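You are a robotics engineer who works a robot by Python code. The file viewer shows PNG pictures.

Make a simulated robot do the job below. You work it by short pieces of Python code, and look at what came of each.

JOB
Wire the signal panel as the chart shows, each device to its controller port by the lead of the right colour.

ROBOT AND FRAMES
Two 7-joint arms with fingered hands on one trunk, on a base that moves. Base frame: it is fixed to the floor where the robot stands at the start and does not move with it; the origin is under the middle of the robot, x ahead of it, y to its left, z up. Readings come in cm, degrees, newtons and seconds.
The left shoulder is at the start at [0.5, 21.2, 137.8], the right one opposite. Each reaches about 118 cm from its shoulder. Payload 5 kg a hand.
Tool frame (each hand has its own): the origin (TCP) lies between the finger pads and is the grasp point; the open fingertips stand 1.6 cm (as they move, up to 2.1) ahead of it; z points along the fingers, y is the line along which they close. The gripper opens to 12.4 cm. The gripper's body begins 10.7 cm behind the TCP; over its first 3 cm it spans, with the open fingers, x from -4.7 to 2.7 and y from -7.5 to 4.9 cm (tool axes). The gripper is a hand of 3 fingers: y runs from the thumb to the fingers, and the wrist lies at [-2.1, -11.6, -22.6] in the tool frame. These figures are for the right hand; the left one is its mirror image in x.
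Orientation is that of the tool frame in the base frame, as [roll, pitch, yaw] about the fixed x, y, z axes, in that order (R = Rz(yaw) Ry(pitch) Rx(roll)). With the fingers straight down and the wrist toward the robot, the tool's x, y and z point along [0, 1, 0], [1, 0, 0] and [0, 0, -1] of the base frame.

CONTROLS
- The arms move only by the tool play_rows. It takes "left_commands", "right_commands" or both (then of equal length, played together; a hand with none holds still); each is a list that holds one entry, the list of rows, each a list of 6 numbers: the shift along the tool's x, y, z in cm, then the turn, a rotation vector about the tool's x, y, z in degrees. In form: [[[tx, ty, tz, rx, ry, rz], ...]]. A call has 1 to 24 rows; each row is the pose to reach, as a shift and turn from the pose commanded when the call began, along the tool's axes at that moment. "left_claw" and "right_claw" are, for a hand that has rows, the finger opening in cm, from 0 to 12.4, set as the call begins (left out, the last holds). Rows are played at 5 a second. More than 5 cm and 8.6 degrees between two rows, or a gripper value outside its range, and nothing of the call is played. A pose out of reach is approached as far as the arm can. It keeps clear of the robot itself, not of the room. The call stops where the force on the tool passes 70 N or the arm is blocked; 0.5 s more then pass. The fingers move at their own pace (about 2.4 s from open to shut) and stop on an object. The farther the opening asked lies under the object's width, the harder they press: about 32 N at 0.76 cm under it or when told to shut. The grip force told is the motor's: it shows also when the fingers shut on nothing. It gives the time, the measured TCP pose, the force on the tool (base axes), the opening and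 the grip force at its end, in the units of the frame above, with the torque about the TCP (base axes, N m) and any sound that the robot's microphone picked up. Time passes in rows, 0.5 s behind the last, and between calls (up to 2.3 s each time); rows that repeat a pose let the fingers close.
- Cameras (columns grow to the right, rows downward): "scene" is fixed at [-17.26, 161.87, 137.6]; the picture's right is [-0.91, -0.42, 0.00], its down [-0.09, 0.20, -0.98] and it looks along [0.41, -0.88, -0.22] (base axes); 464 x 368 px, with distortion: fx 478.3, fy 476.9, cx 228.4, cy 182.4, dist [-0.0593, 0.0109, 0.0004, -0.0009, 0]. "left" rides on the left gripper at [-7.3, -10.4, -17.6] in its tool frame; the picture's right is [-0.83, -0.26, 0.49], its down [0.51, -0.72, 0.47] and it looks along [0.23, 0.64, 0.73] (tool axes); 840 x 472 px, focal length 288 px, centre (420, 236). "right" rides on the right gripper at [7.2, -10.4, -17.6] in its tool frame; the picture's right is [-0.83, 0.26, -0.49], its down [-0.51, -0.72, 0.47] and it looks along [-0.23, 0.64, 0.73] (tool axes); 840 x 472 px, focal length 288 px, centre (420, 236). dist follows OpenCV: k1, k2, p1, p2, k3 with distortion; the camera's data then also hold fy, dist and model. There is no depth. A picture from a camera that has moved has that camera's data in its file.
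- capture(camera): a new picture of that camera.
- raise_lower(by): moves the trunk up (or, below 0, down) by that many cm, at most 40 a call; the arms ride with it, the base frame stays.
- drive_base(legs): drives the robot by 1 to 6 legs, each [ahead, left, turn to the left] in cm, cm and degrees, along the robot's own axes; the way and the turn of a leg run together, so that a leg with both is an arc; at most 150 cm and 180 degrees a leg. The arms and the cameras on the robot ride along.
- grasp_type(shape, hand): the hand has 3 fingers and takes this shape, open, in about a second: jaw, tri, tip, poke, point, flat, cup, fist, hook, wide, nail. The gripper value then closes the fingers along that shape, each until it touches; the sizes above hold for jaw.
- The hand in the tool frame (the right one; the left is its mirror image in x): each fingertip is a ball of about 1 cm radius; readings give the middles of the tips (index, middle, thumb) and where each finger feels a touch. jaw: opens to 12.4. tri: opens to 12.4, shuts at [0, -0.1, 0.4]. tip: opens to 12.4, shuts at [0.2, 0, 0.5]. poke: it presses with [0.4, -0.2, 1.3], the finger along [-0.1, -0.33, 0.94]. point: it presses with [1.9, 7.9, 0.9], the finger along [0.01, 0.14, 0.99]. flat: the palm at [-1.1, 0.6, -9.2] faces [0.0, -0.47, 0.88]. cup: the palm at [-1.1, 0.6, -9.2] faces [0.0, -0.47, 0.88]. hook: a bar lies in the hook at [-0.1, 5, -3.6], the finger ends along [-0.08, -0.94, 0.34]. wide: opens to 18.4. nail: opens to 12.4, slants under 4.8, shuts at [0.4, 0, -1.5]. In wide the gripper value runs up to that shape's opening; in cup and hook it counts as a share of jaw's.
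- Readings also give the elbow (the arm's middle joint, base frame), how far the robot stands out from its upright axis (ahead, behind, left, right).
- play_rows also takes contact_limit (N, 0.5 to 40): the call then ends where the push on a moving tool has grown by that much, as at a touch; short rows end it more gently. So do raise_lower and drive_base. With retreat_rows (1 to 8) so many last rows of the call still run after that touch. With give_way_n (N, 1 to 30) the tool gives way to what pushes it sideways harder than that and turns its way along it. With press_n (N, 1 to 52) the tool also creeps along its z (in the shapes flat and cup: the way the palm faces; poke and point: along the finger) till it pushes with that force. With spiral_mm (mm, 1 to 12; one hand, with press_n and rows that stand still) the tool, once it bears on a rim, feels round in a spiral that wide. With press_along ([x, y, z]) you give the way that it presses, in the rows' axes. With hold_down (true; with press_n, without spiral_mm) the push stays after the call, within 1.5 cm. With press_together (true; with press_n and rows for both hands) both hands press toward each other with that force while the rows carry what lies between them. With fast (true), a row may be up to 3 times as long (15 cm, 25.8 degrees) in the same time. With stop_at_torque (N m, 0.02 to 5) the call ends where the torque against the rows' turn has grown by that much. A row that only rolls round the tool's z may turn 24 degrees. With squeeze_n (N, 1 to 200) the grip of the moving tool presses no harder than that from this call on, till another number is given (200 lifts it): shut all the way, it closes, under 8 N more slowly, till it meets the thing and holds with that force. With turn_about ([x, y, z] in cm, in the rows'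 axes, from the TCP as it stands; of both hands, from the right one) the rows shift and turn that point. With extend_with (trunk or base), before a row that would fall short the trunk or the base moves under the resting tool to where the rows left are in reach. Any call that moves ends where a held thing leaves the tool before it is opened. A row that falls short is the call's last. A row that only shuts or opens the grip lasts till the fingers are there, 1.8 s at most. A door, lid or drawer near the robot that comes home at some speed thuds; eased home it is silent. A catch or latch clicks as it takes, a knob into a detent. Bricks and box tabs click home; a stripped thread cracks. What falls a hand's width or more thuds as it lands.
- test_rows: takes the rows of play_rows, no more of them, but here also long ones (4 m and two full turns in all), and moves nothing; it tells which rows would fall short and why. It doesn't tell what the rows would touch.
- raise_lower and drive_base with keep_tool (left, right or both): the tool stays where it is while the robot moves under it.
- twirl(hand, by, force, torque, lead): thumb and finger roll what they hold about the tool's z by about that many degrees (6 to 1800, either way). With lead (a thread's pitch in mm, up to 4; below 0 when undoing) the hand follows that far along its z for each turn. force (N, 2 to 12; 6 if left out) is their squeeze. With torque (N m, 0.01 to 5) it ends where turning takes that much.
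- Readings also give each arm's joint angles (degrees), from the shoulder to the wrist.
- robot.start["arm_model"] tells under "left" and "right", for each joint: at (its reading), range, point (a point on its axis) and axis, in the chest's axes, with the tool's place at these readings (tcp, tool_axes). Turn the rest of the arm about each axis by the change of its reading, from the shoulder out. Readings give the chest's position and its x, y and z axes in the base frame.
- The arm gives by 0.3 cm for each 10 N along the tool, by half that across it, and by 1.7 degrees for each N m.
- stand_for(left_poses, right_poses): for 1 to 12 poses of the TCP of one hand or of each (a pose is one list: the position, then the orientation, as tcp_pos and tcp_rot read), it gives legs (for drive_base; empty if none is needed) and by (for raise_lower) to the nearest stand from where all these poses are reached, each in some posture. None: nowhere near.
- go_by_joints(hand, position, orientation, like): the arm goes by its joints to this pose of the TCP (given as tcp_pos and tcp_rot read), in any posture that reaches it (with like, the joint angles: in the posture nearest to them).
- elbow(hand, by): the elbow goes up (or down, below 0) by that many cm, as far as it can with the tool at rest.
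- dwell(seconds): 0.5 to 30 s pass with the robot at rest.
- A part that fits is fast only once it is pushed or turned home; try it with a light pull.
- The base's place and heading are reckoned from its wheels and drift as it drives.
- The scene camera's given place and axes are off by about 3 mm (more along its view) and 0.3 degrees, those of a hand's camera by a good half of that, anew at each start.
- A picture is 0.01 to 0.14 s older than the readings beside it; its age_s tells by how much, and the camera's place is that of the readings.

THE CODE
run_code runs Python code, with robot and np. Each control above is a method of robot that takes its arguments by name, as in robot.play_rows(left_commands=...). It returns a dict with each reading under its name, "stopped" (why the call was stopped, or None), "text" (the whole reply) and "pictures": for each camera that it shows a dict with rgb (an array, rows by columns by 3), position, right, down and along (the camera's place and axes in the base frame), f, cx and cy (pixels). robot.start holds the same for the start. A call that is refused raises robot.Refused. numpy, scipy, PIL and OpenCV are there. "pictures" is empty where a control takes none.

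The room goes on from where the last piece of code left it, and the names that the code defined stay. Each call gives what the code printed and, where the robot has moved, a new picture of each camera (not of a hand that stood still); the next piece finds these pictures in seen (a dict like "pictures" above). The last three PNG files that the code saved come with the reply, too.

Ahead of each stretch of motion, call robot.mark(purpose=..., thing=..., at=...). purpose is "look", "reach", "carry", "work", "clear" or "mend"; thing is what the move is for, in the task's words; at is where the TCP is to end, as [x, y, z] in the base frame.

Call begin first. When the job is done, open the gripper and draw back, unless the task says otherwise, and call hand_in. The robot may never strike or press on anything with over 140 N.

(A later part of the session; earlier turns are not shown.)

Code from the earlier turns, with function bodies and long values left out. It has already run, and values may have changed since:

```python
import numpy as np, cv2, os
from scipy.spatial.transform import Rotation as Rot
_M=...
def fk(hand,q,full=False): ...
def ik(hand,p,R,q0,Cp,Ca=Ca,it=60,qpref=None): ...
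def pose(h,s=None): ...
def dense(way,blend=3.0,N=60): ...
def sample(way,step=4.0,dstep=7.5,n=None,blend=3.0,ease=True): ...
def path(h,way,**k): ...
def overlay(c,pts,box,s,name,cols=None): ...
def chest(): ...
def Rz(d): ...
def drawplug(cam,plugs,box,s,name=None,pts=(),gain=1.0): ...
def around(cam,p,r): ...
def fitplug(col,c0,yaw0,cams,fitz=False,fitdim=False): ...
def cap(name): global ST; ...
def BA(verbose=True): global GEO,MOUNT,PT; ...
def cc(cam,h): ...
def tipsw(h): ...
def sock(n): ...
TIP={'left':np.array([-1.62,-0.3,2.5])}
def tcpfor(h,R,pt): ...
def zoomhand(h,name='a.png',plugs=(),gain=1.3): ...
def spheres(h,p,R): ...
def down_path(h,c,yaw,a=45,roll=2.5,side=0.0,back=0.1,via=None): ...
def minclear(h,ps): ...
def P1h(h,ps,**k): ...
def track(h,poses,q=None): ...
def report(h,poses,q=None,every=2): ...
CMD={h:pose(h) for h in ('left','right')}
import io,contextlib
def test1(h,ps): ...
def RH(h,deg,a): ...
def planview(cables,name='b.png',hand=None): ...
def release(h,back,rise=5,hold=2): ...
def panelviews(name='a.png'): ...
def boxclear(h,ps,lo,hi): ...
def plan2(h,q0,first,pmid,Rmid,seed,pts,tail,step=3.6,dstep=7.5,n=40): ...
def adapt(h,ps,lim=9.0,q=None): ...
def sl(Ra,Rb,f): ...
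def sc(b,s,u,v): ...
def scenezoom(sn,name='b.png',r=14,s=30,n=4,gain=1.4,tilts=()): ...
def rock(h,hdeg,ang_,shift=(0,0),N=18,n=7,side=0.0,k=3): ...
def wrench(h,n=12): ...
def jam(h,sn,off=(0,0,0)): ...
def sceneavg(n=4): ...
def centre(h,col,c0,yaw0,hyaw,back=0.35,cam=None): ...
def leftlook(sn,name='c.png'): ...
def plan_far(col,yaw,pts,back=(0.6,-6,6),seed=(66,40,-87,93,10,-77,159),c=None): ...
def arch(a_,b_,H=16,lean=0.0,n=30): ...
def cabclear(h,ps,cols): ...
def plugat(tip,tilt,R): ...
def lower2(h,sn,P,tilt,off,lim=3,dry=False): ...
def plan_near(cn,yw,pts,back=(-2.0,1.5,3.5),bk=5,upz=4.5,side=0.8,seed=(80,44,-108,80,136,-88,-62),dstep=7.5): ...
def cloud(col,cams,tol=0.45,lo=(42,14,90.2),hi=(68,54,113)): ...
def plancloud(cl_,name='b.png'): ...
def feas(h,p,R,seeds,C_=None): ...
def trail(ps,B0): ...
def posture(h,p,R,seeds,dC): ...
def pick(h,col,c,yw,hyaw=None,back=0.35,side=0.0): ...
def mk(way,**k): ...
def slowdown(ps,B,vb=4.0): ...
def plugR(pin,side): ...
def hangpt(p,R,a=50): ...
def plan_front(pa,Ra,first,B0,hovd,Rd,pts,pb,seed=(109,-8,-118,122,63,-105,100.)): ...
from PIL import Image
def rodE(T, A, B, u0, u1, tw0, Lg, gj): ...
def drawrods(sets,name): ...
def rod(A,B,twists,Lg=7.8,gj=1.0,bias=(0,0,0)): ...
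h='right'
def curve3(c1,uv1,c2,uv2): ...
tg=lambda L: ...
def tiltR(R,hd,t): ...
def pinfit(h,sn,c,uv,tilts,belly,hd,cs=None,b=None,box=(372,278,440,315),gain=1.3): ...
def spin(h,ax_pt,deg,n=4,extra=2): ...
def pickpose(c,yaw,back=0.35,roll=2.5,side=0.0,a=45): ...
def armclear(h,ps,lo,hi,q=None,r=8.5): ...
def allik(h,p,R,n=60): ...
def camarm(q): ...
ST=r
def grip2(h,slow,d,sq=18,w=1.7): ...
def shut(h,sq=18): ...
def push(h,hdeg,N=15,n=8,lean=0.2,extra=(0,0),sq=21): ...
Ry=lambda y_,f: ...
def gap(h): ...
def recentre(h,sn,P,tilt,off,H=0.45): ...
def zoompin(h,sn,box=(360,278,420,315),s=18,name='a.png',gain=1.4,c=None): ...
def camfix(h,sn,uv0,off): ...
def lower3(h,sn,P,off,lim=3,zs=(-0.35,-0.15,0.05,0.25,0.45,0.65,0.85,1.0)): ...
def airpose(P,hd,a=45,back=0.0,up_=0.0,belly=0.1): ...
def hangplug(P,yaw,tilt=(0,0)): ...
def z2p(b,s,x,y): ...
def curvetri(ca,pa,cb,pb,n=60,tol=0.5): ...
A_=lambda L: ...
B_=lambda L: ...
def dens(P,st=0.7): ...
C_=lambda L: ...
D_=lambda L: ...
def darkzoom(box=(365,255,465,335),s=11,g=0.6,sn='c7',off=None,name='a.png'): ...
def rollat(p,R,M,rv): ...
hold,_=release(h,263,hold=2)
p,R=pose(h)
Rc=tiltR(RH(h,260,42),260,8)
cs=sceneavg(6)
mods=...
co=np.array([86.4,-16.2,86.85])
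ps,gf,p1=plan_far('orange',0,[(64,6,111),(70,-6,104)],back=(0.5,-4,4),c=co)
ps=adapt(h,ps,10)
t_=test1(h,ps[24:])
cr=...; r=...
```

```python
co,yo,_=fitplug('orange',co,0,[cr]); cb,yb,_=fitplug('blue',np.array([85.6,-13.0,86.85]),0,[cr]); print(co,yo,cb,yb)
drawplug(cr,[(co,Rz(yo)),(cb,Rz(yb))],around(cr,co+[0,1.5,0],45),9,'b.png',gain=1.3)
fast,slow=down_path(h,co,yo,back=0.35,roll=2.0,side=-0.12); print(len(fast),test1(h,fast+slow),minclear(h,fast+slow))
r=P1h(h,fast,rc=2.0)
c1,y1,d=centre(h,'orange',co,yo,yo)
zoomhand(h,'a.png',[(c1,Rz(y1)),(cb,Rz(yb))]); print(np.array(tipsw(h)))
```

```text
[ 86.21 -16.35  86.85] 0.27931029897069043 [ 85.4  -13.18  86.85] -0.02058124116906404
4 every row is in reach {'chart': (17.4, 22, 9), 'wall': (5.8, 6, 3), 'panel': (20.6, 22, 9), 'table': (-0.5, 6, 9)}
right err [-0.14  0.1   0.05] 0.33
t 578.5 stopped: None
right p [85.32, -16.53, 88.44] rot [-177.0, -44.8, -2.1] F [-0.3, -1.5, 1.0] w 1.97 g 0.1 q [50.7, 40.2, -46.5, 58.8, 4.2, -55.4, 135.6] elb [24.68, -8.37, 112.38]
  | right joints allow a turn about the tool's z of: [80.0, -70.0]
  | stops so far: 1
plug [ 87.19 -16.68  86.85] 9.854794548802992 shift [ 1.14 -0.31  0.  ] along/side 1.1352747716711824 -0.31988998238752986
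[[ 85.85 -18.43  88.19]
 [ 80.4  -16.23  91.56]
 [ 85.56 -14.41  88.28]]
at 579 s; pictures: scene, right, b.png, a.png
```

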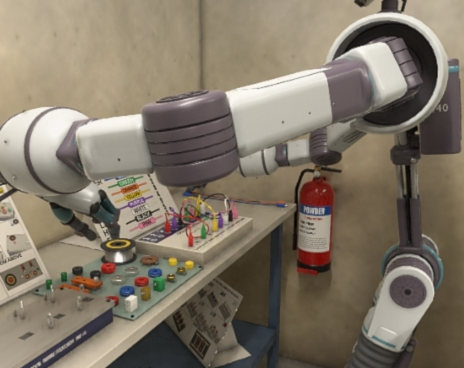

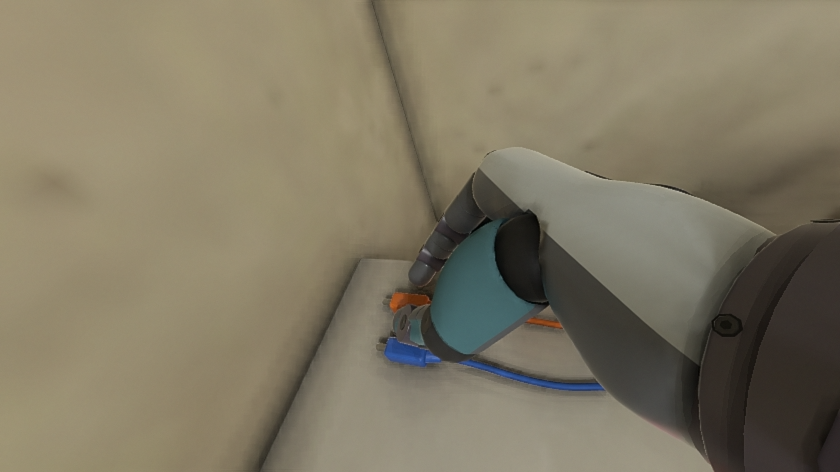

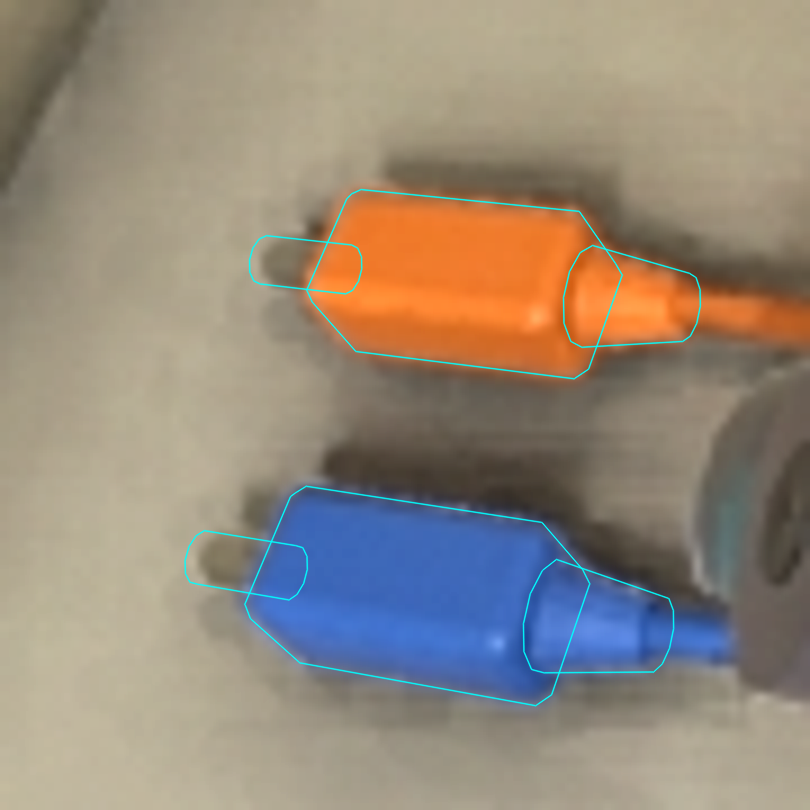

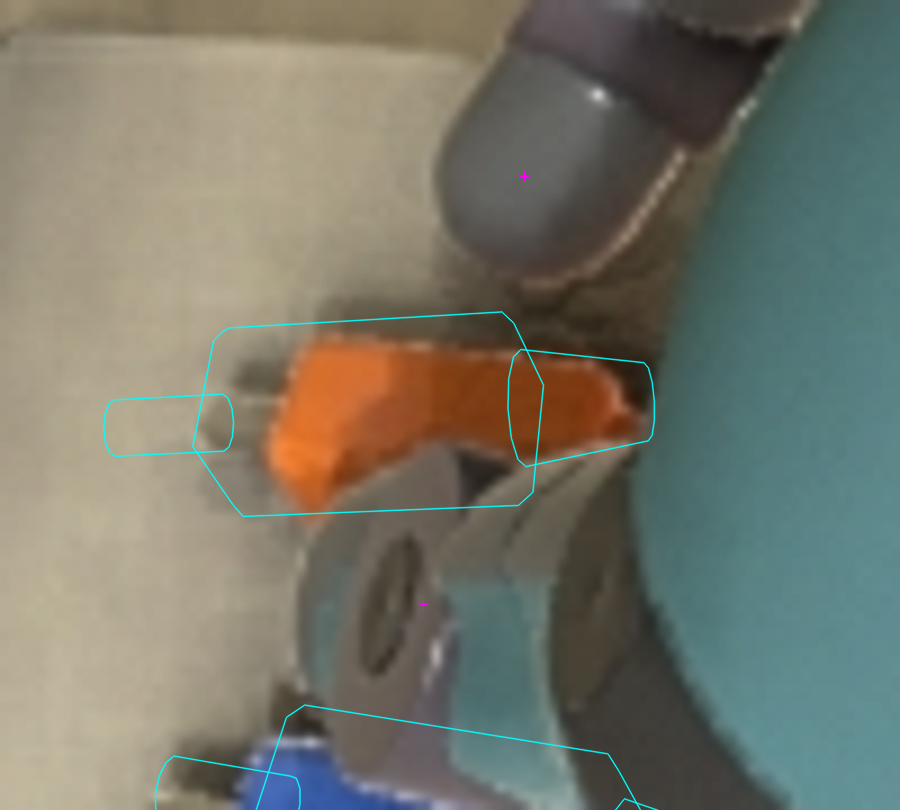

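```python
c_=cc(cap(h)[0],h); drawplug(c_,[(co,Rz(yo)),(cb,Rz(yb))],(365,260,465,375),9,'a.png',pts=tipsw(h),gain=1.3); print(r.get(h+'_touch'))
```

```text
None
at 579 s; pictures: a.png
```

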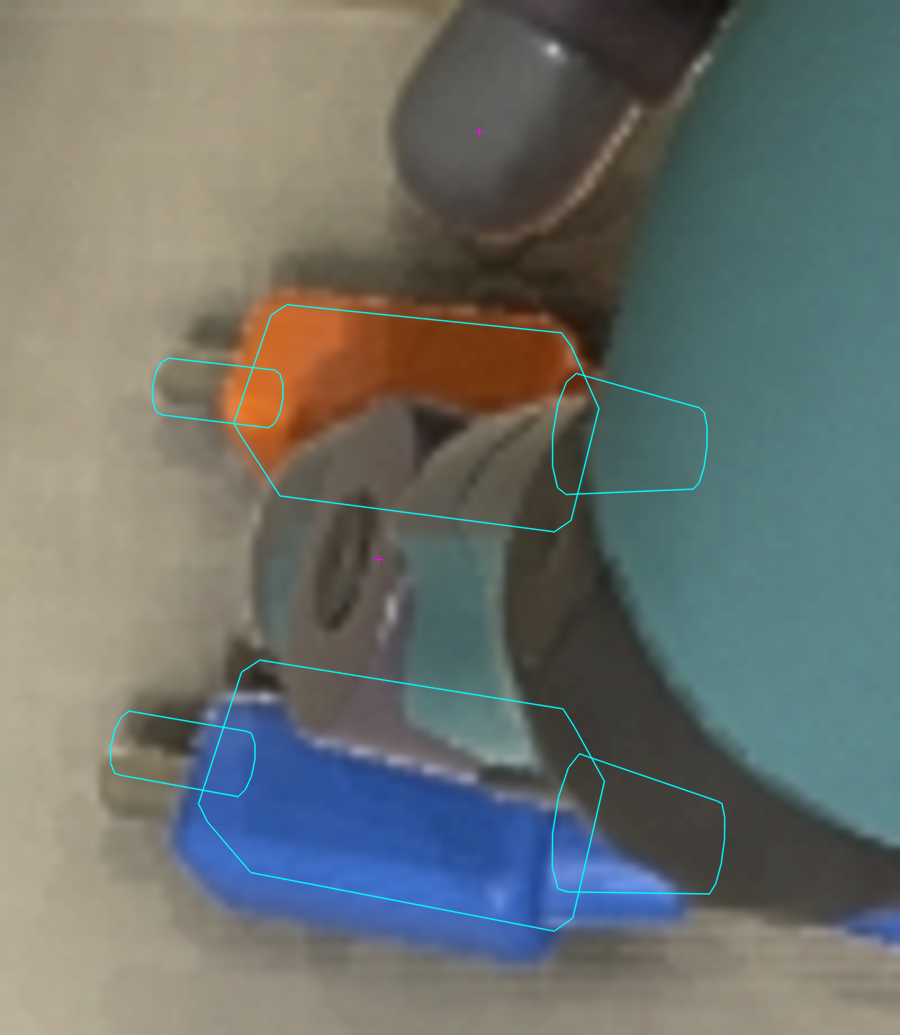

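```python
t_=grip2(h,slow,np.array([0.15,-0.12,0]))
c_=cc(cap(h)[0],h); drawplug(c_,[(co,Rz(yo)),(cb,Rz(yb))],(365,260,465,375),9,'a.png',pts=tipsw(h),gain=1.3)
```

```text
touch [[ 85.88 -18.61  87.46]
 [ 85.71 -14.5   87.54]] None
narrow [[ 85.76 -18.41  87.16]
 [ 85.57 -14.74  87.39]] [None, None, [-0.67, -2.0, 1.5]] 1.82 [-1.1, -0.1, 2.6]
at 581 s; pictures: scene, right, a.png
```

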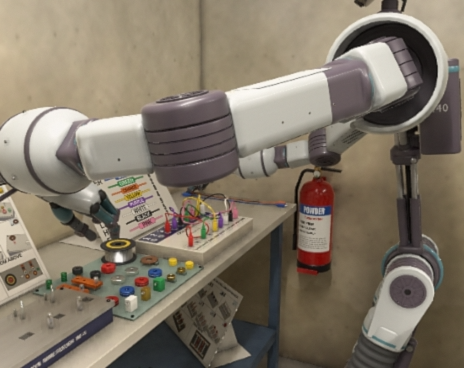

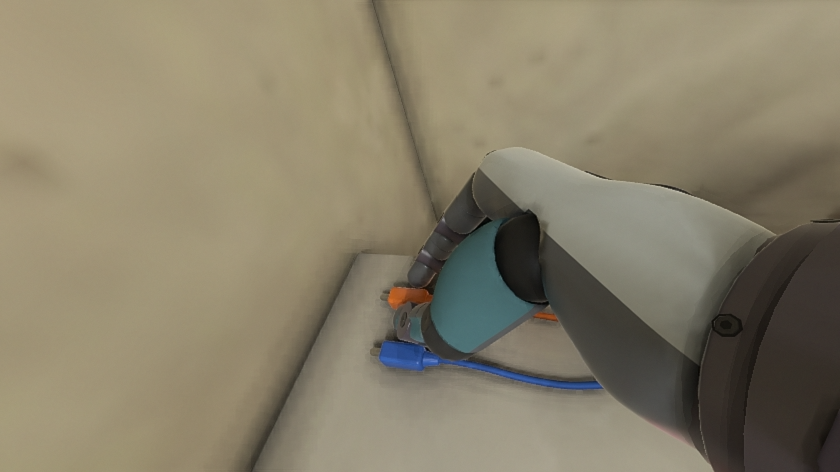

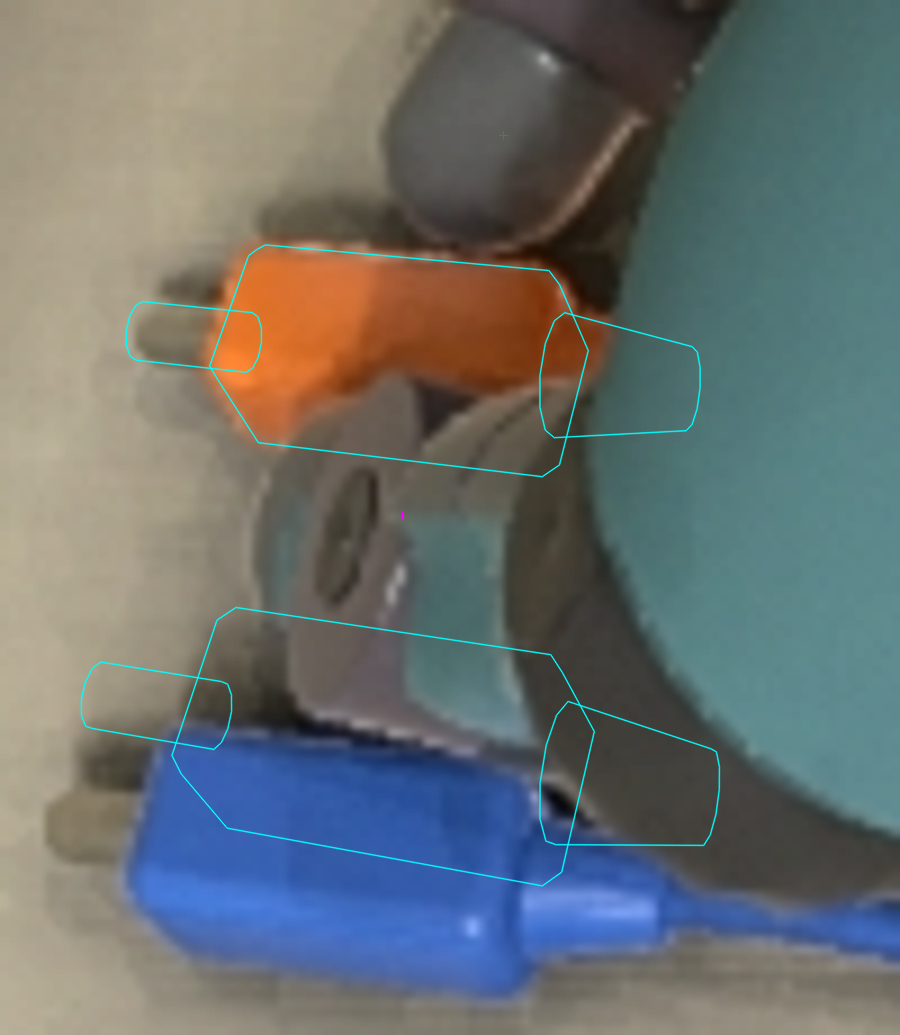

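```python
p,R=CMD[h]; CMD[h]=(p+[0.12,0.05,0],R)
r=shut(h,18); print(gap(h))
c_=cc(cap(h)[0],h); drawplug(c_,[(co,Rz(yo))],(365,260,465,340),10,'a.png',pts=tipsw(h),gain=1.3)
```

```text
right err [-0.21 -0.02  0.02] 0.32
t 583.0 stopped: None
right p [85.21, -16.57, 87.48] rot [-177.0, -45.1, -2.1] F [0.8, 1.3, 3.5] w 1.16 g 17.8 q [50.4, 39.3, -46.0, 57.3, 3.4, -54.4, 135.7] elb [24.75, -7.77, 111.93]
  | left_mean force: [0.13, 0.06, -0.07]
  | right_mean force: [0.09, 0.84, 3.7]
  | right_touch: [[0.31, 0.64, 0.36], -, [0.07, -0.91, 0.53]]
  | right joints allow a turn about the tool's z of: [80.0, -70.0]
  | stops so far: 1
[[0.32, 1.31, 0.58], [-1.18, -0.33, -6.82], [0.21, -1.5, 0.26]] [[ 85.85 -17.87  87.25]
 [ 85.54 -15.07  87.5 ]]
0.8303003374200415
at 583 s; pictures: scene, right, a.png
```

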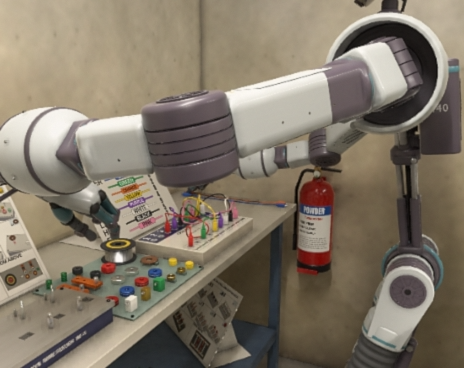

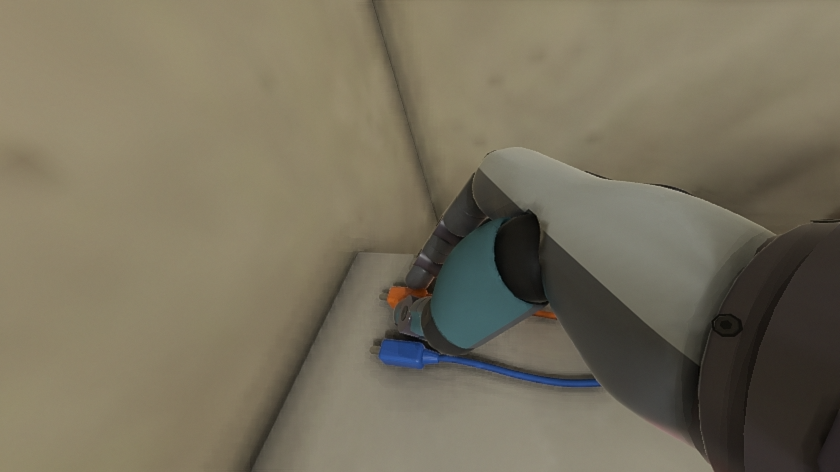

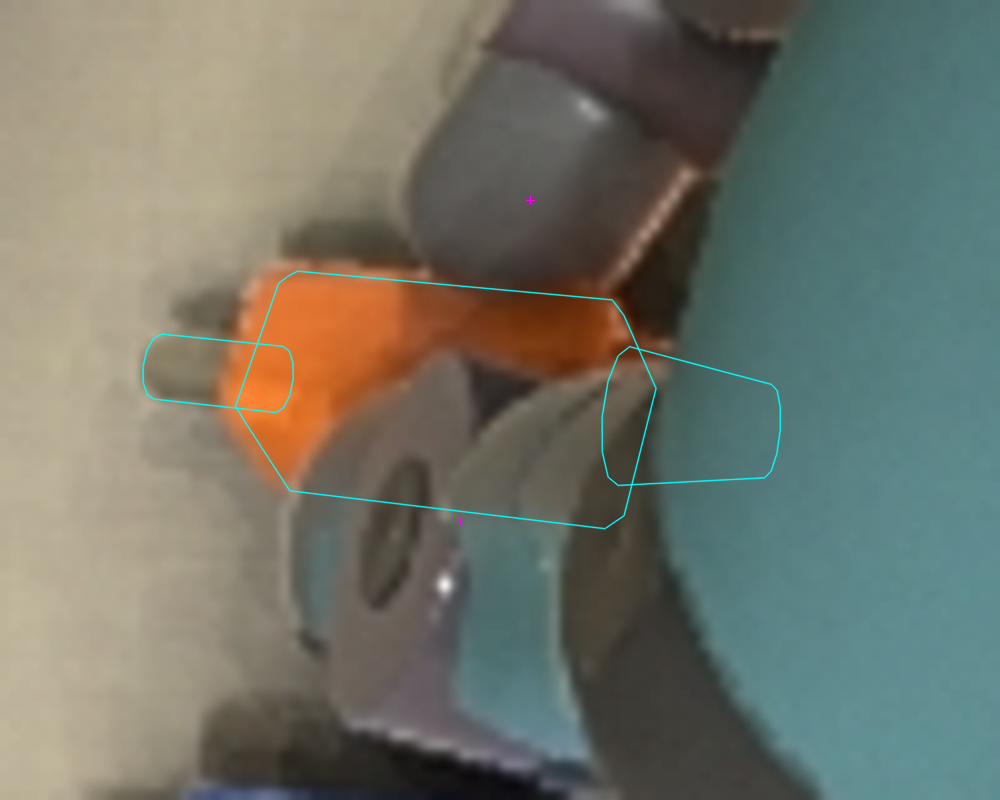

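```python
print(_M[h]['rg'].T)
p,R=pose(h); TIP[h]=R.T@(np.array([86.3+2.45,-16.45,86.85])-p); print(TIP[h])
Rd=tiltR(RH(h,100,45),100,7); hovd=tcpfor(h,Rd,sock('d4')+[0,0,1.8]); print(hovd)
_=allik(h,hovd,Rd)
print(posture(h,hovd-[0,0,2.8],Rd,[(109,-8,-118,122,63,-105,100.)],(0,0,0)))
S,rr=spheres(h,hovd-[0,0,2.85],Rd); print(np.round(S,1))
```

```text
[[ -66.  -23. -147.    2. -164. -115. -172.]
 [ 170.  147.  147.  144.  164.  115.  172.]]
[ 2.05 -0.1   2.96]
[47.24 39.54 95.32]
20 [ 10.  -3. -41. 118. -56. -91.  -0.] [ 2. 26. 91.]
0 [ -4. -23. -28. 118. -68. -69. -13.] [-8. 41. 95.]
0 [  35.   15.  -66.  118.  -32. -115.   24.] [20. 11. 97.]
0 [  90.   12. -121.  118.   32. -115.   89.] [ 43.  14. 131.]
0 [ 117.  -14. -147.  118.   59.  -86.  117.] [ 40.  34. 151.]
0 [ -4. -23. -28. 118. 112.  69. 167.] [-8. 41. 95.]
1 [  34.   15.  -65.  118.  147.  114. -157.] [19. 11. 97.]
m9 ymin14 z129-147
[[ 45.   38.9  91.9]
 [ 43.5  40.2  93.4]
 [ 42.8  41.3  94.5]
 [ 42.2  42.3  95.6]
 [ 41.3  44.6  97.9]
 [ 40.3  46.9 100.3]
 [ 49.6  39.7  92.3]
 [ 50.4  41.2  93.5]
 [ 50.9  43.3  95.3]
 [ 50.3  45.3  97. ]
 [ 49.3  46.9  98.7]
 [ 52.4  41.8  96.5]
 [ 50.4  41.5  96.3]
 [ 48.4  41.3  96.1]
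 [ 45.7  42.4  97.3]
 [ 50.6  43.7  98.7]
 [ 49.3  45.1 100.5]
 [ 45.9  47.4 100.1]
 [ 46.   45.6 101.9]
 [ 42.6  48.3 101.1]
 [ 42.7  46.4 103. ]
 [ 37.   48.2 104.6]
 [ 31.3  51.4 108.4]
 [ 32.4  55.4  98.8]
 [ 34.7  52.4 101.2]]
at 583 s; pictures: none, as the robot has not moved
```

```python
p,R=pose(h); CMD[h]=(p,R)
first=[(p+[0,0,0.6],R),(p+[-0.3,0,2.0],R)]
Ra=Rot.from_rotvec(np.radians([0,12,0])).as_matrix()@R; pa=np.array([76,-15.5,101.])
first2=first+[(p+[-2.5,0.2,6.5],R)]
pb=np.array([29,39.5,100.])
ps=plan_front(pa,Ra,first2,(43.5,-16.7,86.8),hovd,Rd,[(58,-13,118),(40,-6,127),(28,10,126),(26,30,112)],pb,seed=(14,0,-45,125,-52,-95,5))
print(min(armclear(h,ps,(38.85,-20,82),(93,150,86.2))),min(armclear(h,ps,(24,-41,60),(40,-25,107))))
```

```text
0 True [ 85. -17.  89.] [ 50.  41. -46.  61.   4. -57. 135.] 4 E [ 24.  -9. 112.] W [ 67.  -6. 104.] B [ 44. -17.  87.]
2 True [ 81. -16.  96.] [ 49.  48. -44.  75.  11. -68. 131.] 7 E [ 21. -13. 115.] W [ 64.  -5. 112.] B [ 44. -17.  87.]
4 True [ 75. -15. 102.] [ 50.  54. -44.  87.  18. -81. 123.] 6 E [ 19. -17. 118.] W [ 61.  -4. 119.] B [ 44. -17.  87.]
6 True [ 71. -15. 106.] [ 49.  62. -47.  99.  15. -83. 117.] 6 E [ 15. -20. 121.] W [ 55.  -2. 122.] B [ 44. -17.  87.]
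8 True [ 66. -14. 110.] [ 49.  68. -49. 110.  10. -85. 111.] 5 E [ 11. -23. 125.] W [ 49.  -1. 124.] B [ 44. -17.  87.]
10 True [ 61. -13. 115.] [ 49.  75. -52. 119.   4. -87. 104.] 5 E [  8. -25. 128.] W [ 44.   1. 126.] B [ 44. -17.  87.]
12 True [ 56. -12. 119.] [ 49.  80. -54. 128.  -2. -90.  95.] 5 E [  5. -26. 131.] W [ 38.   3. 127.] B [ 44. -17.  87.]
14 True [ 51. -10. 121.] [ 48.  85. -56. 137.  -8. -92.  86.] 5 E [  2. -27. 134.] W [ 32.   5. 128.] B [ 45. -14.  87.]
16 False [ 46.  -8. 124.] [ 46.  91. -58. 144. -14. -95.  76.] 5 E [ -1. -27. 137.] W [ 27.   6. 128.] B [ 40. -11.  90.]
17 False [ 42.  -7. 126.] [ 45.  94. -59. 144. -18. -96.  72.] 4 E [ -3. -27. 139.] W [ 26.   4. 128.] B [ 37. -10.  91.]
18 False [ 40.  -5. 126.] [ 45.  96. -59. 144. -20. -98.  73.] 2 E [ -4. -27. 141.] W [ 25.   3. 128.] B [34. -8. 92.]
19 False [ 40.  -5. 127.] [  45.   96.  -60.  144.  -20. -101.   78.] 5 E [ -4. -27. 141.] W [ 25.   3. 128.] B [34. -8. 92.]
20 False [ 39.  -5. 127.] [  46.   95.  -60.  144.  -19. -104.   84.] 6 E [ -3. -27. 140.] W [ 26.   4. 128.] B [33. -8. 92.]
21 False [ 39.  -5. 127.] [  46.   94.  -60.  144.  -17. -107.   91.] 6 E [ -3. -27. 139.] W [ 26.   4. 128.] B [33. -7. 92.]
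22 False [ 39.  -4. 127.] [  47.   93.  -60.  144.  -16. -109.   97.] 6 E [ -3. -27. 139.] W [ 26.   5. 128.] B [33. -7. 91.]
23 False [ 39.  -4. 127.] [  48.   93.  -60.  144.  -14. -112.  104.] 7 E [ -2. -27. 138.] W [ 26.   5. 128.] B [32. -6. 91.]
24 False [ 39.  -4. 127.] [  48.   92.  -60.  144.  -12. -114.  111.] 7 E [ -2. -27. 138.] W [ 27.   5. 128.] B [32. -6. 90.]
25 False [ 39.  -4. 127.] [  49.   91.  -59.  144.  -10. -115.  118.] 7 E [ -1. -27. 138.] W [ 27.   6. 129.] B [32. -5. 90.]
26 False [ 38.  -3. 127.] [  49.   91.  -60.  144.   -9. -115.  123.] 5 E [ -1. -27. 138.] W [ 27.   6. 129.] B [30. -4. 89.]
27 False [ 36.  -0. 127.] [  49.   91.  -62.  144.  -11. -115.  122.] 2 E [ -1. -27. 138.] W [ 27.   6. 128.] B [28. -1. 89.]
28 False [ 33.   3. 126.] [  49.   92.  -65.  144.  -14. -115.  119.] 3 E [ -2. -27. 138.] W [ 26.   5. 126.] B [26.  1. 89.]
29 False [ 31.   6. 126.] [  51.   96.  -70.  144.  -17. -115.  116.] 5 E [ -4. -27. 140.] W [ 24.   3. 125.] B [24.  3. 89.]
30 False [ 29.   9. 126.] [  53.  102.  -77.  144.  -20. -115.  113.] 7 E [ -8. -27. 143.] W [ 22.   0. 124.] B [23.  6. 89.]
31 False [ 28.  11. 125.] [  55.  108.  -81.  144.  -24. -115.  111.] 6 E [-12. -26. 146.] W [ 19.  -3. 124.] B [22.  7. 89.]
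32 False [ 28.  12. 125.] [  55.  120.  -83.  144.  -23. -110.  113.] 12 E [-19. -22. 152.] W [ 14.  -8. 127.] B [22.  8. 89.]
33 False [ 28.  12. 124.] [ 59. 147. -88. 144. -25. -80. 123.] 29 E [-34.  -8. 161.] W [  1. -14. 135.] B [22.  8. 88.]
34 False [ 28.  13. 124.] [ 59. 147. -90. 144. -26. -78. 122.] 2 E [-34.  -8. 161.] W [  1. -14. 135.] B [22.  9. 88.]
35 False [ 28.  14. 123.] [ 57. 147. -90. 144. -27. -77. 120.] 2 E [-33.  -8. 162.] W [  0. -14. 134.] B [22. 10. 88.]
36 False [ 27.  16. 122.] [ 55. 147. -90. 144. -29. -75. 118.] 2 E [-32.  -8. 163.] W [  0. -14. 134.] B [23. 11. 87.]
37 False [ 27.  19. 120.] [ 52. 147. -89. 144. -30. -73. 115.] 3 E [-31.  -8. 165.] W [  0. -14. 134.] B [23. 13. 85.]
38 False [ 27.  22. 118.] [ 49. 147. -89. 144. -30. -71. 110.] 5 E [-30.  -8. 166.] W [  0. -14. 134.] B [23. 16. 84.]
39 False [ 27.  25. 116.] [ 48. 147. -89. 144. -28. -72. 104.] 6 E [-29.  -8. 167.] W [  0. -14. 134.] B [24. 19. 82.]
40 False [ 26.  28. 113.] [ 47. 147. -89. 144. -26. -76.  97.] 8 E [-29.  -8. 167.] W [  0. -14. 134.] B [24. 22. 80.]
41 False [ 26.  30. 111.] [ 46. 147. -89. 144. -23. -84.  89.] 8 E [-28.  -8. 167.] W [  0. -14. 134.] B [24. 24. 78.]
42 False [ 27.  31. 110.] [ 46. 147. -89. 144. -22. -94.  82.] 10 E [-28.  -8. 167.] W [ -0. -14. 134.] B [25. 25. 77.]
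43 False [ 27.  32. 109.] [  44.  147.  -90.  144.  -26. -109.   74.] 15 E [-27.  -8. 168.] W [ -1. -14. 133.] B [25. 26. 76.]
44 False [ 27.  32. 109.] [  11.   21.  -65.  144.  -58. -115.   21.] 126 E [ 1.  7. 92.] W [ 12.  43. 115.] B [25. 26. 76.]
45 False [ 27.  33. 109.] [  10.   19.  -64.  144.  -59. -115.   19.] 2 E [ 1.  8. 92.] W [ 12.  43. 116.] B [25. 27. 76.]
46 False [ 27.  33. 108.] [  10.   18.  -64.  144.  -59. -115.   18.] 1 E [ 1.  9. 92.] W [ 12.  44. 116.] B [26. 27. 75.]
47 False [ 27.  33. 108.] [  10.   17.  -64.  144.  -60. -115.   17.] 1 E [ 1.  9. 92.] W [ 12.  44. 117.] B [26. 28. 75.]
48 False [ 27.  34. 107.] [  10.   17.  -64.  144.  -60. -115.   16.] 1 E [ 0. 10. 91.] W [ 12.  45. 117.] B [26. 28. 75.]
49 False [ 27.  34. 107.] [  10.   16.  -64.  144.  -60. -115.   15.] 1 E [ 0. 10. 91.] W [ 12.  45. 117.] B [26. 28. 74.]
50 False [ 27.  34. 107.] [  10.   16.  -64.  144.  -61. -115.   15.] 1 E [ 0. 11. 91.] W [ 12.  45. 117.] B [26. 28. 74.]
51 False [ 27.  34. 106.] [  10.   15.  -64.  144.  -61. -115.   14.] 1 E [ 0. 11. 91.] W [ 11.  45. 117.] B [26. 29. 74.]
52 False [ 27.  35. 106.] [  10.   15.  -64.  144.  -61. -115.   13.] 1 E [ 0. 12. 91.] W [ 11.  45. 118.] B [26. 29. 73.]
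53 False [ 28.  35. 106.] [  10.   14.  -65.  144.  -61. -115.   13.] 1 E [ 0. 12. 91.] W [ 11.  46. 118.] B [26. 29. 73.]
54 False [ 28.  35. 105.] [  10.   14.  -65.  144.  -62. -115.   12.] 1 E [ 0. 12. 91.] W [ 11.  46. 118.] B [27. 29. 73.]
55 False [ 28.  35. 105.] [  10.   13.  -65.  144.  -62. -115.   12.] 1 E [ 0. 13. 91.] W [ 11.  46. 118.] B [27. 30. 73.]
56 False [ 28.  36. 105.] [  10.   13.  -65.  144.  -62. -115.   11.] 1 E [ 0. 13. 91.] W [ 11.  46. 118.] B [27. 30. 72.]
57 False [ 28.  37. 103.] [   9.   11.  -65.  144.  -63. -115.    8.] 3 E [ 0. 15. 90.] W [ 11.  47. 119.] B [27. 31. 71.]
58 True [ 29.  39. 101.] [  10.    9.  -64.  138.  -63. -115.    5.] 6 E [ 0. 17. 90.] W [ 13.  50. 117.] B [29. 33. 69.]
60 True [35. 40. 98.] [  13.    8.  -60.  131.  -57. -112.    5.] 3 E [ 3. 17. 91.] W [ 19.  51. 114.] B [35. 34. 66.]
62 True [42. 40. 97.] [  16.    7.  -54.  124.  -51. -107.    7.] 3 E [ 7. 18. 91.] W [ 26.  51. 113.] B [42. 34. 64.]
64 True [47. 40. 95.] [  20.    6.  -51.  118.  -47. -103.    9.] 2 E [ 9. 18. 92.] W [ 31.  51. 111.] B [42. 34. 87.]
Traceback (most recent call last):
  File "code196", line 8, in plan_front
    print(len(ps),test1(h,ps[:24]),'|',test1(h,ps[1::2]),minclear(h,ps)); return ps
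                                       ~~~~~^^^^^^^^^^^^
  File "code86", line 4, in test1
    with contextlib.redirect_stdout(io.StringIO()): t=P1h(h,ps,test=True)
                                                      ~~~^^^^^^^^^^^^^^^^
  File "code68", line 14, in P1h
    def P1h(h,ps,**k): return play(ps if h=='left' else None,ps if h=='right' else None,**k)
                              ~~~~^^^^^^^^^^^^^^^^^^^^^^^^^^^^^^^^^^^^^^^^^^^^^^^^^^^^^^^^^^
  File "code10", line 18, in play
    t=robot.test_rows(**a); print(t['text']); return t
Refused: the rows must be a list of 1 to 24 entries
at 583 s; pictures: scene
```

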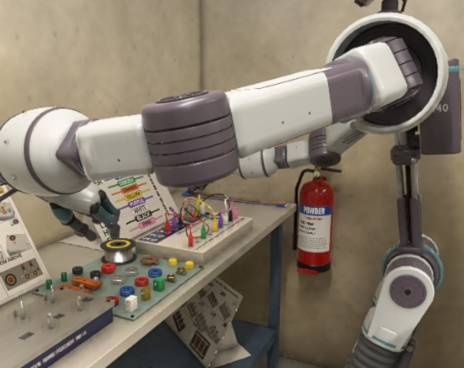

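```python
import linecache
cells={k:''.join(v[2]) for k,v in linecache.cache.items() if k.startswith('code') and len(v)>2}
ks=sorted(cells,key=lambda k:int(k[4:]))
import re
for k in ks:
    if int(k[4:])>=207:
        m=re.findall(r"robot\.mark\(purpose='(\w+)',thing='([^']*)'",cells[k])
        if m: print(k,m)
```

```text
code219 [('clear', 'red lead plug in LASER socket')]
code223 [('reach', 'free plug of the red lead')]
code230 [('carry', 'red lead plug to controller port 3')]
code232 [('work', 'red lead: draw its curl off the WATER socket')]
code233 [('carry', 'red lead plug to controller port 3')]
code235 [('mend', 'red cable looped round the WATER socket')]
code236 [('carry', 'red lead plug to controller port 3')]
code239 [('work', 'red lead plug into controller port 3')]
code244 [('clear', 'red lead plug in controller port 3'), ('reach', 'far plug of the white lead')]
code249 [('carry', 'white lead plug to LAMP socket')]
code253 [('work', 'white lead plug into LAMP socket')]
code260 [('mend', 'white plug tipped in the pinch at LAMP')]
code262 [('mend', 'white plug: lay it on the table to grip it anew')]
code265 [('reach', 'far plug of the white lead')]
code270 [('carry', 'white lead plug to LAMP socket')]
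code273 [('work', 'white lead plug into LAMP socket')]
code283 [('clear', 'white lead plug in LAMP socket'), ('reach', 'near plug of the white lead')]
code290 [('carry', 'white lead plug to controller port 9')]
code292 [('work', 'white lead plug into controller port 9')]
code297 [('clear', 'white lead plug in controller port 9'), ('reach', 'near plug of the pink lead')]
code302 [('carry', 'pink lead plug to FAN socket')]
code307 [('work', 'pink lead plug into FAN socket')]
code323 [('clear', 'pink lead plug in FAN socket'), ('reach', 'loose plug of the pink lead')]
code330 [('carry', 'pink lead plug to controller port 7')]
code335 [('work', 'pink lead plug into controller port 7')]
code341 [('mend', 'grip on the pink lead plug in port 7')]
code344 [('work', 'pink lead plug into controller port 7')]
code345 [('mend', 'grip on the pink lead plug in port 7')]
code347 [('work', 'pink lead plug into controller port 7')]
code349 [('clear', 'pink lead plug in port 7')]
code351 [('reach', 'far plug of the orange lead')]
at 583 s; pictures: none, as the robot has not moved
```

```python
p,R=pose(h); CMD[h]=(p,R)
def test_long(ps,n=24):
    idx=np.unique(np.round(np.linspace(0,len(ps)-1,n)).astype(int))
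    with contextlib.redirect_stdout(io.StringIO()): t=P1h(h,[ps[i] for i in idx],test=True)
    return t['text'][:600]
Ry=lambda a:Rot.from_rotvec(np.radians([0,a,0])).as_matrix()
def mk(way,B0=(43.5,-16.7,86.8),every=2):
    ps=sample([(p,R)]+[(np.array(a,float),b_) for a,b_ in way],step=4,dstep=7,blend=4); tr=track(h,ps); B=trail(ps,B0)
    for i,t in enumerate(tr):
        if i%every==0 or not t['ok']: print(i,t['ok'],np.round(ps[i][0]),np.round(t['q']),round(t['dq']),'E',np.round(t['E']),'W',np.round(t['W']),'B',np.round(B[i]))
    print(len(ps),test_long(ps),minclear(h,ps)); return ps
Ru=Ry(-15)@R
way=[(p+[-1,0,4],R),((74,-15.5,106),Ry(-8)@R),((57,-15,127),Ru),((55,-6,128.5),Ru),((52,8,119),sl(Ru,Rd,0.25)),((43,24,106),sl(Ru,Rd,0.65)),((35,38,99),Rd),(hovd+[-6,0,1.5],Rd),(hovd,Rd)]
ps=mk(way)
```

```text
0 True [ 85. -17.  89.] [ 50.  41. -46.  61.   4. -57. 135.] 4 E [ 24.  -9. 112.] W [ 67.  -6. 104.] B [ 44. -17.  87.]
2 True [ 81. -16.  96.] [ 46.  49. -43.  77.   6. -64. 137.] 8 E [ 19. -14. 114.] W [ 63.  -5. 110.] B [ 44. -17.  87.]
4 True [ 76. -16. 103.] [ 42.  56. -40.  90.   8. -69. 141.] 6 E [ 15. -18. 116.] W [ 57.  -5. 115.] B [ 44. -17.  87.]
6 True [ 72. -15. 109.] [ 39.  63. -37. 102.  10. -73. 144.] 6 E [ 11. -21. 120.] W [ 52.  -4. 121.] B [ 44. -17.  87.]
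8 True [ 67. -15. 115.] [ 36.  71. -34. 112.  14. -76. 148.] 5 E [  7. -24. 125.] W [ 47.  -4. 126.] B [ 44. -17.  87.]
10 True [ 62. -15. 121.] [ 34.  81. -31. 121.  19. -77. 153.] 5 E [  3. -26. 131.] W [ 41.  -4. 132.] B [ 44. -17.  87.]
12 True [ 57. -13. 127.] [ 33.  90. -29. 129.  24. -79. 159.] 4 E [ -0. -27. 138.] W [ 36.  -2. 137.] B [ 50. -13.  88.]
14 True [ 55.  -6. 128.] [ 38.  81. -28. 136.  21. -93. 153.] 7 E [  3. -26. 132.] W [ 34.   5. 138.] B [48. -6. 89.]
16 True [ 54.   0. 124.] [  41.   73.  -34.  140.   14. -101.  140.] 7 E [  7. -25. 126.] W [ 33.  11. 135.] B [47. -3. 87.]
18 True [ 52.   6. 120.] [  44.   66.  -43.  143.    7. -107.  128.] 6 E [ 11. -22. 122.] W [ 32.  16. 132.] B [47. -3. 87.]
20 False [ 50.  11. 117.] [  47.   61.  -51.  144.    2. -112.  116.] 6 E [ 14. -20. 120.] W [ 30.  20. 129.] B [47. -3. 87.]
21 False [ 49.  13. 115.] [  48.   59.  -56.  144.   -1. -115.  111.] 5 E [ 16. -19. 119.] W [ 30.  22. 127.] B [47. -3. 87.]
22 False [ 48.  15. 113.] [  48.   56.  -58.  144.   -4. -115.  104.] 7 E [ 17. -17. 117.] W [ 29.  24. 126.] B [47. -3. 87.]
23 False [ 47.  17. 111.] [  38.   49.  -51.  144.  -13. -115.   89.] 15 E [ 16. -13. 110.] W [ 28.  27. 124.] B [47. -3. 87.]
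24 False [ 46.  20. 110.] [  27.   38.  -42.  144.  -24. -115.   70.] 19 E [ 12.  -7. 102.] W [ 27.  29. 123.] B [47. -3. 87.]
25 False [ 44.  22. 108.] [  25.   34.  -44.  144.  -29. -115.   61.] 9 E [ 11.  -4. 100.] W [ 26.  31. 122.] B [47. -3. 87.]
26 False [ 43.  24. 106.] [  24.   31.  -46.  144.  -33. -115.   54.] 8 E [11. -2. 98.] W [ 25.  33. 121.] B [47. -3. 87.]
28 True [ 41.  28. 104.] [  21.   24.  -51.  142.  -41. -115.   38.] 8 E [ 9.  4. 95.] W [ 23.  38. 119.] B [47. -2. 87.]
30 True [ 38.  32. 102.] [  19.   18.  -55.  139.  -48. -115.   24.] 7 E [ 8.  9. 93.] W [ 21.  43. 118.] B [45.  1. 87.]
32 True [ 36.  36. 100.] [  17.   12.  -59.  134.  -53. -115.   11.] 6 E [ 6. 13. 92.] W [ 20.  48. 116.] B [45.  3. 87.]
34 True [42. 39. 97.] [  20.   10.  -58.  124.  -48. -111.   11.] 5 E [ 9. 15. 92.] W [ 26.  51. 113.] B [45.  3. 87.]
36 True [47. 40. 95.] [  23.    9.  -54.  118.  -44. -106.   12.] 2 E [12. 16. 93.] W [ 31.  51. 111.] B [45.  3. 87.]
37 right hand would fall short: row 15, 16, 17, 18, 19, 20 (row 15: joint 4 at its end (1 is at the shoulder); short by 6.0 cm and 14.0 degrees; another posture of the arm reaches the last pose; with extend_with the robot looks for a place from which the rows are in reach)
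right fingertips at the last pose, as now bent (base frame): [[48.7, 39.5, 95.3], [45.6, 43.2, 101.4], [45.9, 39.1, 95.2]] {'chart': (18.2, 22, 0), 'wall': (6.5, 6, 0), 'panel': (3.5, 0, 36), 'table': (1.8, 6, 0)}
at 583 s; pictures: scene
```

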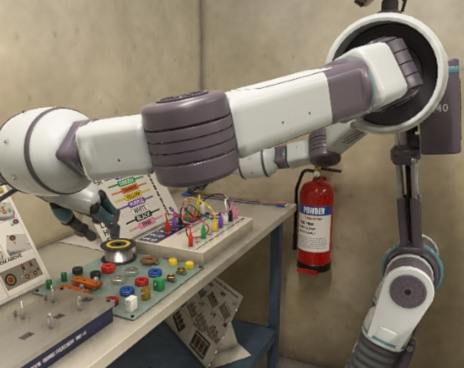

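```python
from scipy.optimize import least_squares
C,A=chest(); rg=_M[h]['rg']; q0=np.array(ST[h+'_joint angles'],float)
def W(q): T,Ax,pts,axs=fk(h,q,True); return C+A@T,A@Ax,C+A@pts[3],C+A@pts[5]
def optpath(keys,qa,qb,n=22,marg=9,wp=1.0,extra=None,Q0=None):
    Ps,_=dense([(np.array(k,float),np.eye(3)) for k in keys],blend=4.0); s=np.r_[0,np.cumsum(np.linalg.norm(np.diff(Ps,axis=0),axis=1))]
    T=np.array([np.interp(np.linspace(0,s[-1],n+2)[1:-1],s,Ps[:,i]) for i in range(3)]).T
    Q0=np.linspace(qa,qb,n+2)[1:-1] if Q0 is None else Q0
    def loc(i,q):
        P_,R_,E,Wr=W(q); m=np.maximum(0,np.r_[rg[:,0]+marg-q,q-rg[:,1]+marg])
        return np.r_[wp*(P_-T[i]),1.5*m,max(0,-25.5-E[1])*2,extra(i,P_,R_,E,Wr) if extra else []]
    D=np.diff(np.eye(n+2),axis=0); D2=np.diff(np.eye(n+2),2,axis=0); L=np.vstack([0.06*D,0.25*D2]); LL=np.kron(L[:,1:-1],np.eye(7))
    def res(x): Q=x.reshape(n,7); return np.r_[np.concatenate([loc(i,Q[i]) for i in range(n)]),(L@np.vstack([qa,Q,qb])).ravel()]
    def jac(x):
        Q=x.reshape(n,7); Js=[]
        for i in range(n):
            r0=loc(i,Q[i]); Js.append(np.array([(loc(i,Q[i]+0.05*e)-r0)/0.05 for e in np.eye(7)]).T)
        from scipy.linalg import block_diag
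        return np.vstack([block_diag(*Js),LL])
    x=least_squares(res,Q0.ravel(),jac,max_nfev=60).x; return np.vstack([qa,x.reshape(n,7),qb]),T
pa=p+[-2,0,6]; qa=track(h,sample([CMD[h],(pa,R)]))[-1]['q']
pb=np.array([42,39.3,97.]); qb,ok=ik(h,pb,Rd,np.array([14,3,-48,124,-52,-100,5.]),C,A); print(ok,qb)
keys=[pa,(70,-16,110),(54,-16.5,126.5),(43.5,-16,126.5),(45,-13,112),(46,0,102),(42.5,20,99.5),(41,33,98.5),pb]
Q,T=optpath(keys,qa,qb,n=26)
pin_t=np.array([np.cos(np.radians(45)),0,np.sin(np.radians(45))])
for q in Q:
    P_,R_,E,Wr=W(q); print(np.round(P_),np.round(q),'E',np.round(E),'pin',np.round(R_@pin_t,2),'hang',np.round(hangpt(P_,R_,45)[0]))
```

```text
True [  12.46    3.59  -50.2   124.16  -54.49 -102.34    3.23]
[ 83. -17.  93.] [ 49.  45. -44.  69.   7. -61. 134.] E [ 22. -11. 114.] pin [1. 0. 0.] hang [ 76. -17.  93.]
[ 81. -17.  97.] [ 43.  50. -37.  78.  10. -59. 129.] E [ 18. -15. 113.] pin [0.99 0.1  0.04] hang [ 73. -17.  97.]
[ 78. -16. 101.] [ 37.  54. -30.  86.  14. -56. 124.] E [ 14. -17. 114.] pin [0.98 0.2  0.08] hang [ 70. -18. 100.]
[ 75. -16. 104.] [ 31.  58. -24.  93.  18. -53. 120.] E [ 10. -19. 115.] pin [0.95 0.29 0.1 ] hang [ 68. -18. 104.]
[ 72. -16. 108.] [ 25.  63. -19.  98.  21. -50. 115.] E [  7. -21. 117.] pin [0.91 0.39 0.1 ] hang [ 65. -19. 108.]
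[ 69. -16. 111.] [ 20.  69. -15. 104.  25. -48. 110.] E [  4. -24. 121.] pin [0.87 0.49 0.05] hang [ 62. -20. 111.]
[ 66. -16. 114.] [ 15.  77. -12. 108.  28. -46. 104.] E [  1. -26. 127.] pin [ 0.81  0.58 -0.07] hang [ 60. -20. 115.]
[ 62. -16. 118.] [ 11.  89. -11. 113.  32. -45.  99.] E [ -0. -27. 137.] pin [ 0.73  0.63 -0.27] hang [ 57. -21. 118.]
[ 59. -16. 121.] [  8. 103. -11. 117.  35. -46.  93.] E [ -1. -26. 148.] pin [ 0.62  0.58 -0.52] hang [ 55. -22. 122.]
[ 56. -16. 124.] [  7. 113. -12. 121.  38. -49.  86.] E [ -1. -24. 156.] pin [ 0.51  0.47 -0.72] hang [ 52. -22. 126.]
[ 52. -16. 126.] [  8. 121. -14. 126.  40. -54.  79.] E [ -1. -21. 162.] pin [ 0.4   0.32 -0.86] hang [ 49. -22. 128.]
[ 48. -16. 126.] [  9. 125. -15. 131.  42. -59.  72.] E [ -2. -19. 164.] pin [ 0.27  0.19 -0.94] hang [ 45. -22. 128.]
[ 45. -16. 124.] [  9. 123. -16. 134.  41. -63.  66.] E [ -2. -20. 163.] pin [ 0.16  0.11 -0.98] hang [ 43. -21. 126.]
[ 44. -15. 120.] [  9. 115. -17. 135.  38. -67.  59.] E [ -1. -23. 157.] pin [ 0.09  0.11 -0.99] hang [ 43. -20. 122.]
[ 44. -14. 116.] [  9. 104. -17. 135.  33. -73.  52.] E [ -1. -26. 149.] pin [ 0.07  0.1  -0.99] hang [ 44. -19. 117.]
[ 45. -12. 111.] [ 10.  90. -17. 135.  26. -80.  45.] E [ -1. -27. 137.] pin [ 0.07  0.11 -0.99] hang [ 44. -17. 113.]
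[ 46.  -8. 108.] [ 12.  77. -18. 135.  17. -88.  38.] E [  1. -26. 126.] pin [ 0.08  0.11 -0.99] hang [ 45. -14. 110.]
[ 46.  -5. 105.] [ 14.  65. -20. 135.   8. -95.  31.] E [  2. -22. 117.] pin [ 0.09  0.08 -0.99] hang [ 45. -10. 107.]
[ 46.  -1. 103.] [  14.   54.  -22.  135.   -3. -100.   24.] E [  3. -17. 110.] pin [ 0.09  0.05 -1.  ] hang [ 45.  -6. 105.]
[ 45.   3. 102.] [  14.   45.  -25.  135.  -14. -104.   19.] E [  4. -12. 104.] pin [ 0.09  0.01 -1.  ] hang [ 45.  -2. 103.]
[ 45.   8. 101.] [  14.   37.  -29.  135.  -24. -106.   14.] E [  4.  -7. 100.] pin [ 0.11 -0.02 -0.99] hang [ 44.   2. 103.]
[ 44.  12. 100.] [  14.   31.  -32.  135.  -32. -106.   10.] E [ 4. -2. 97.] pin [ 0.12 -0.04 -0.99] hang [ 43.   7. 102.]
[ 43.  17. 100.] [  13.   25.  -35.  135.  -39. -106.    7.] E [ 4.  2. 94.] pin [ 0.14 -0.04 -0.99] hang [ 42.  11. 102.]
[42. 21. 99.] [  12.   20.  -39.  134.  -44. -106.    5.] E [ 3.  6. 93.] pin [ 0.14 -0.03 -0.99] hang [ 41.  16. 101.]
[42. 26. 99.] [  12.   15.  -42.  133.  -48. -105.    4.] E [ 3. 10. 92.] pin [ 0.14 -0.01 -0.99] hang [ 41.  20. 101.]
[41. 30. 99.] [  12.   11.  -45.  131.  -51. -105.    3.] E [ 3. 14. 91.] pin [ 0.14  0.01 -0.99] hang [ 41.  25. 100.]
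[41. 35. 98.] [  12.    7.  -48.  128.  -53. -104.    3.] E [ 3. 17. 91.] pin [ 0.13  0.02 -0.99] hang [ 41.  29. 100.]
[42. 39. 97.] [  12.    4.  -50.  124.  -54. -102.    3.] E [ 3. 20. 91.] pin [ 0.12  0.02 -0.99] hang [42. 34. 99.]
at 583 s; pictures: none, as the robot has not moved
```

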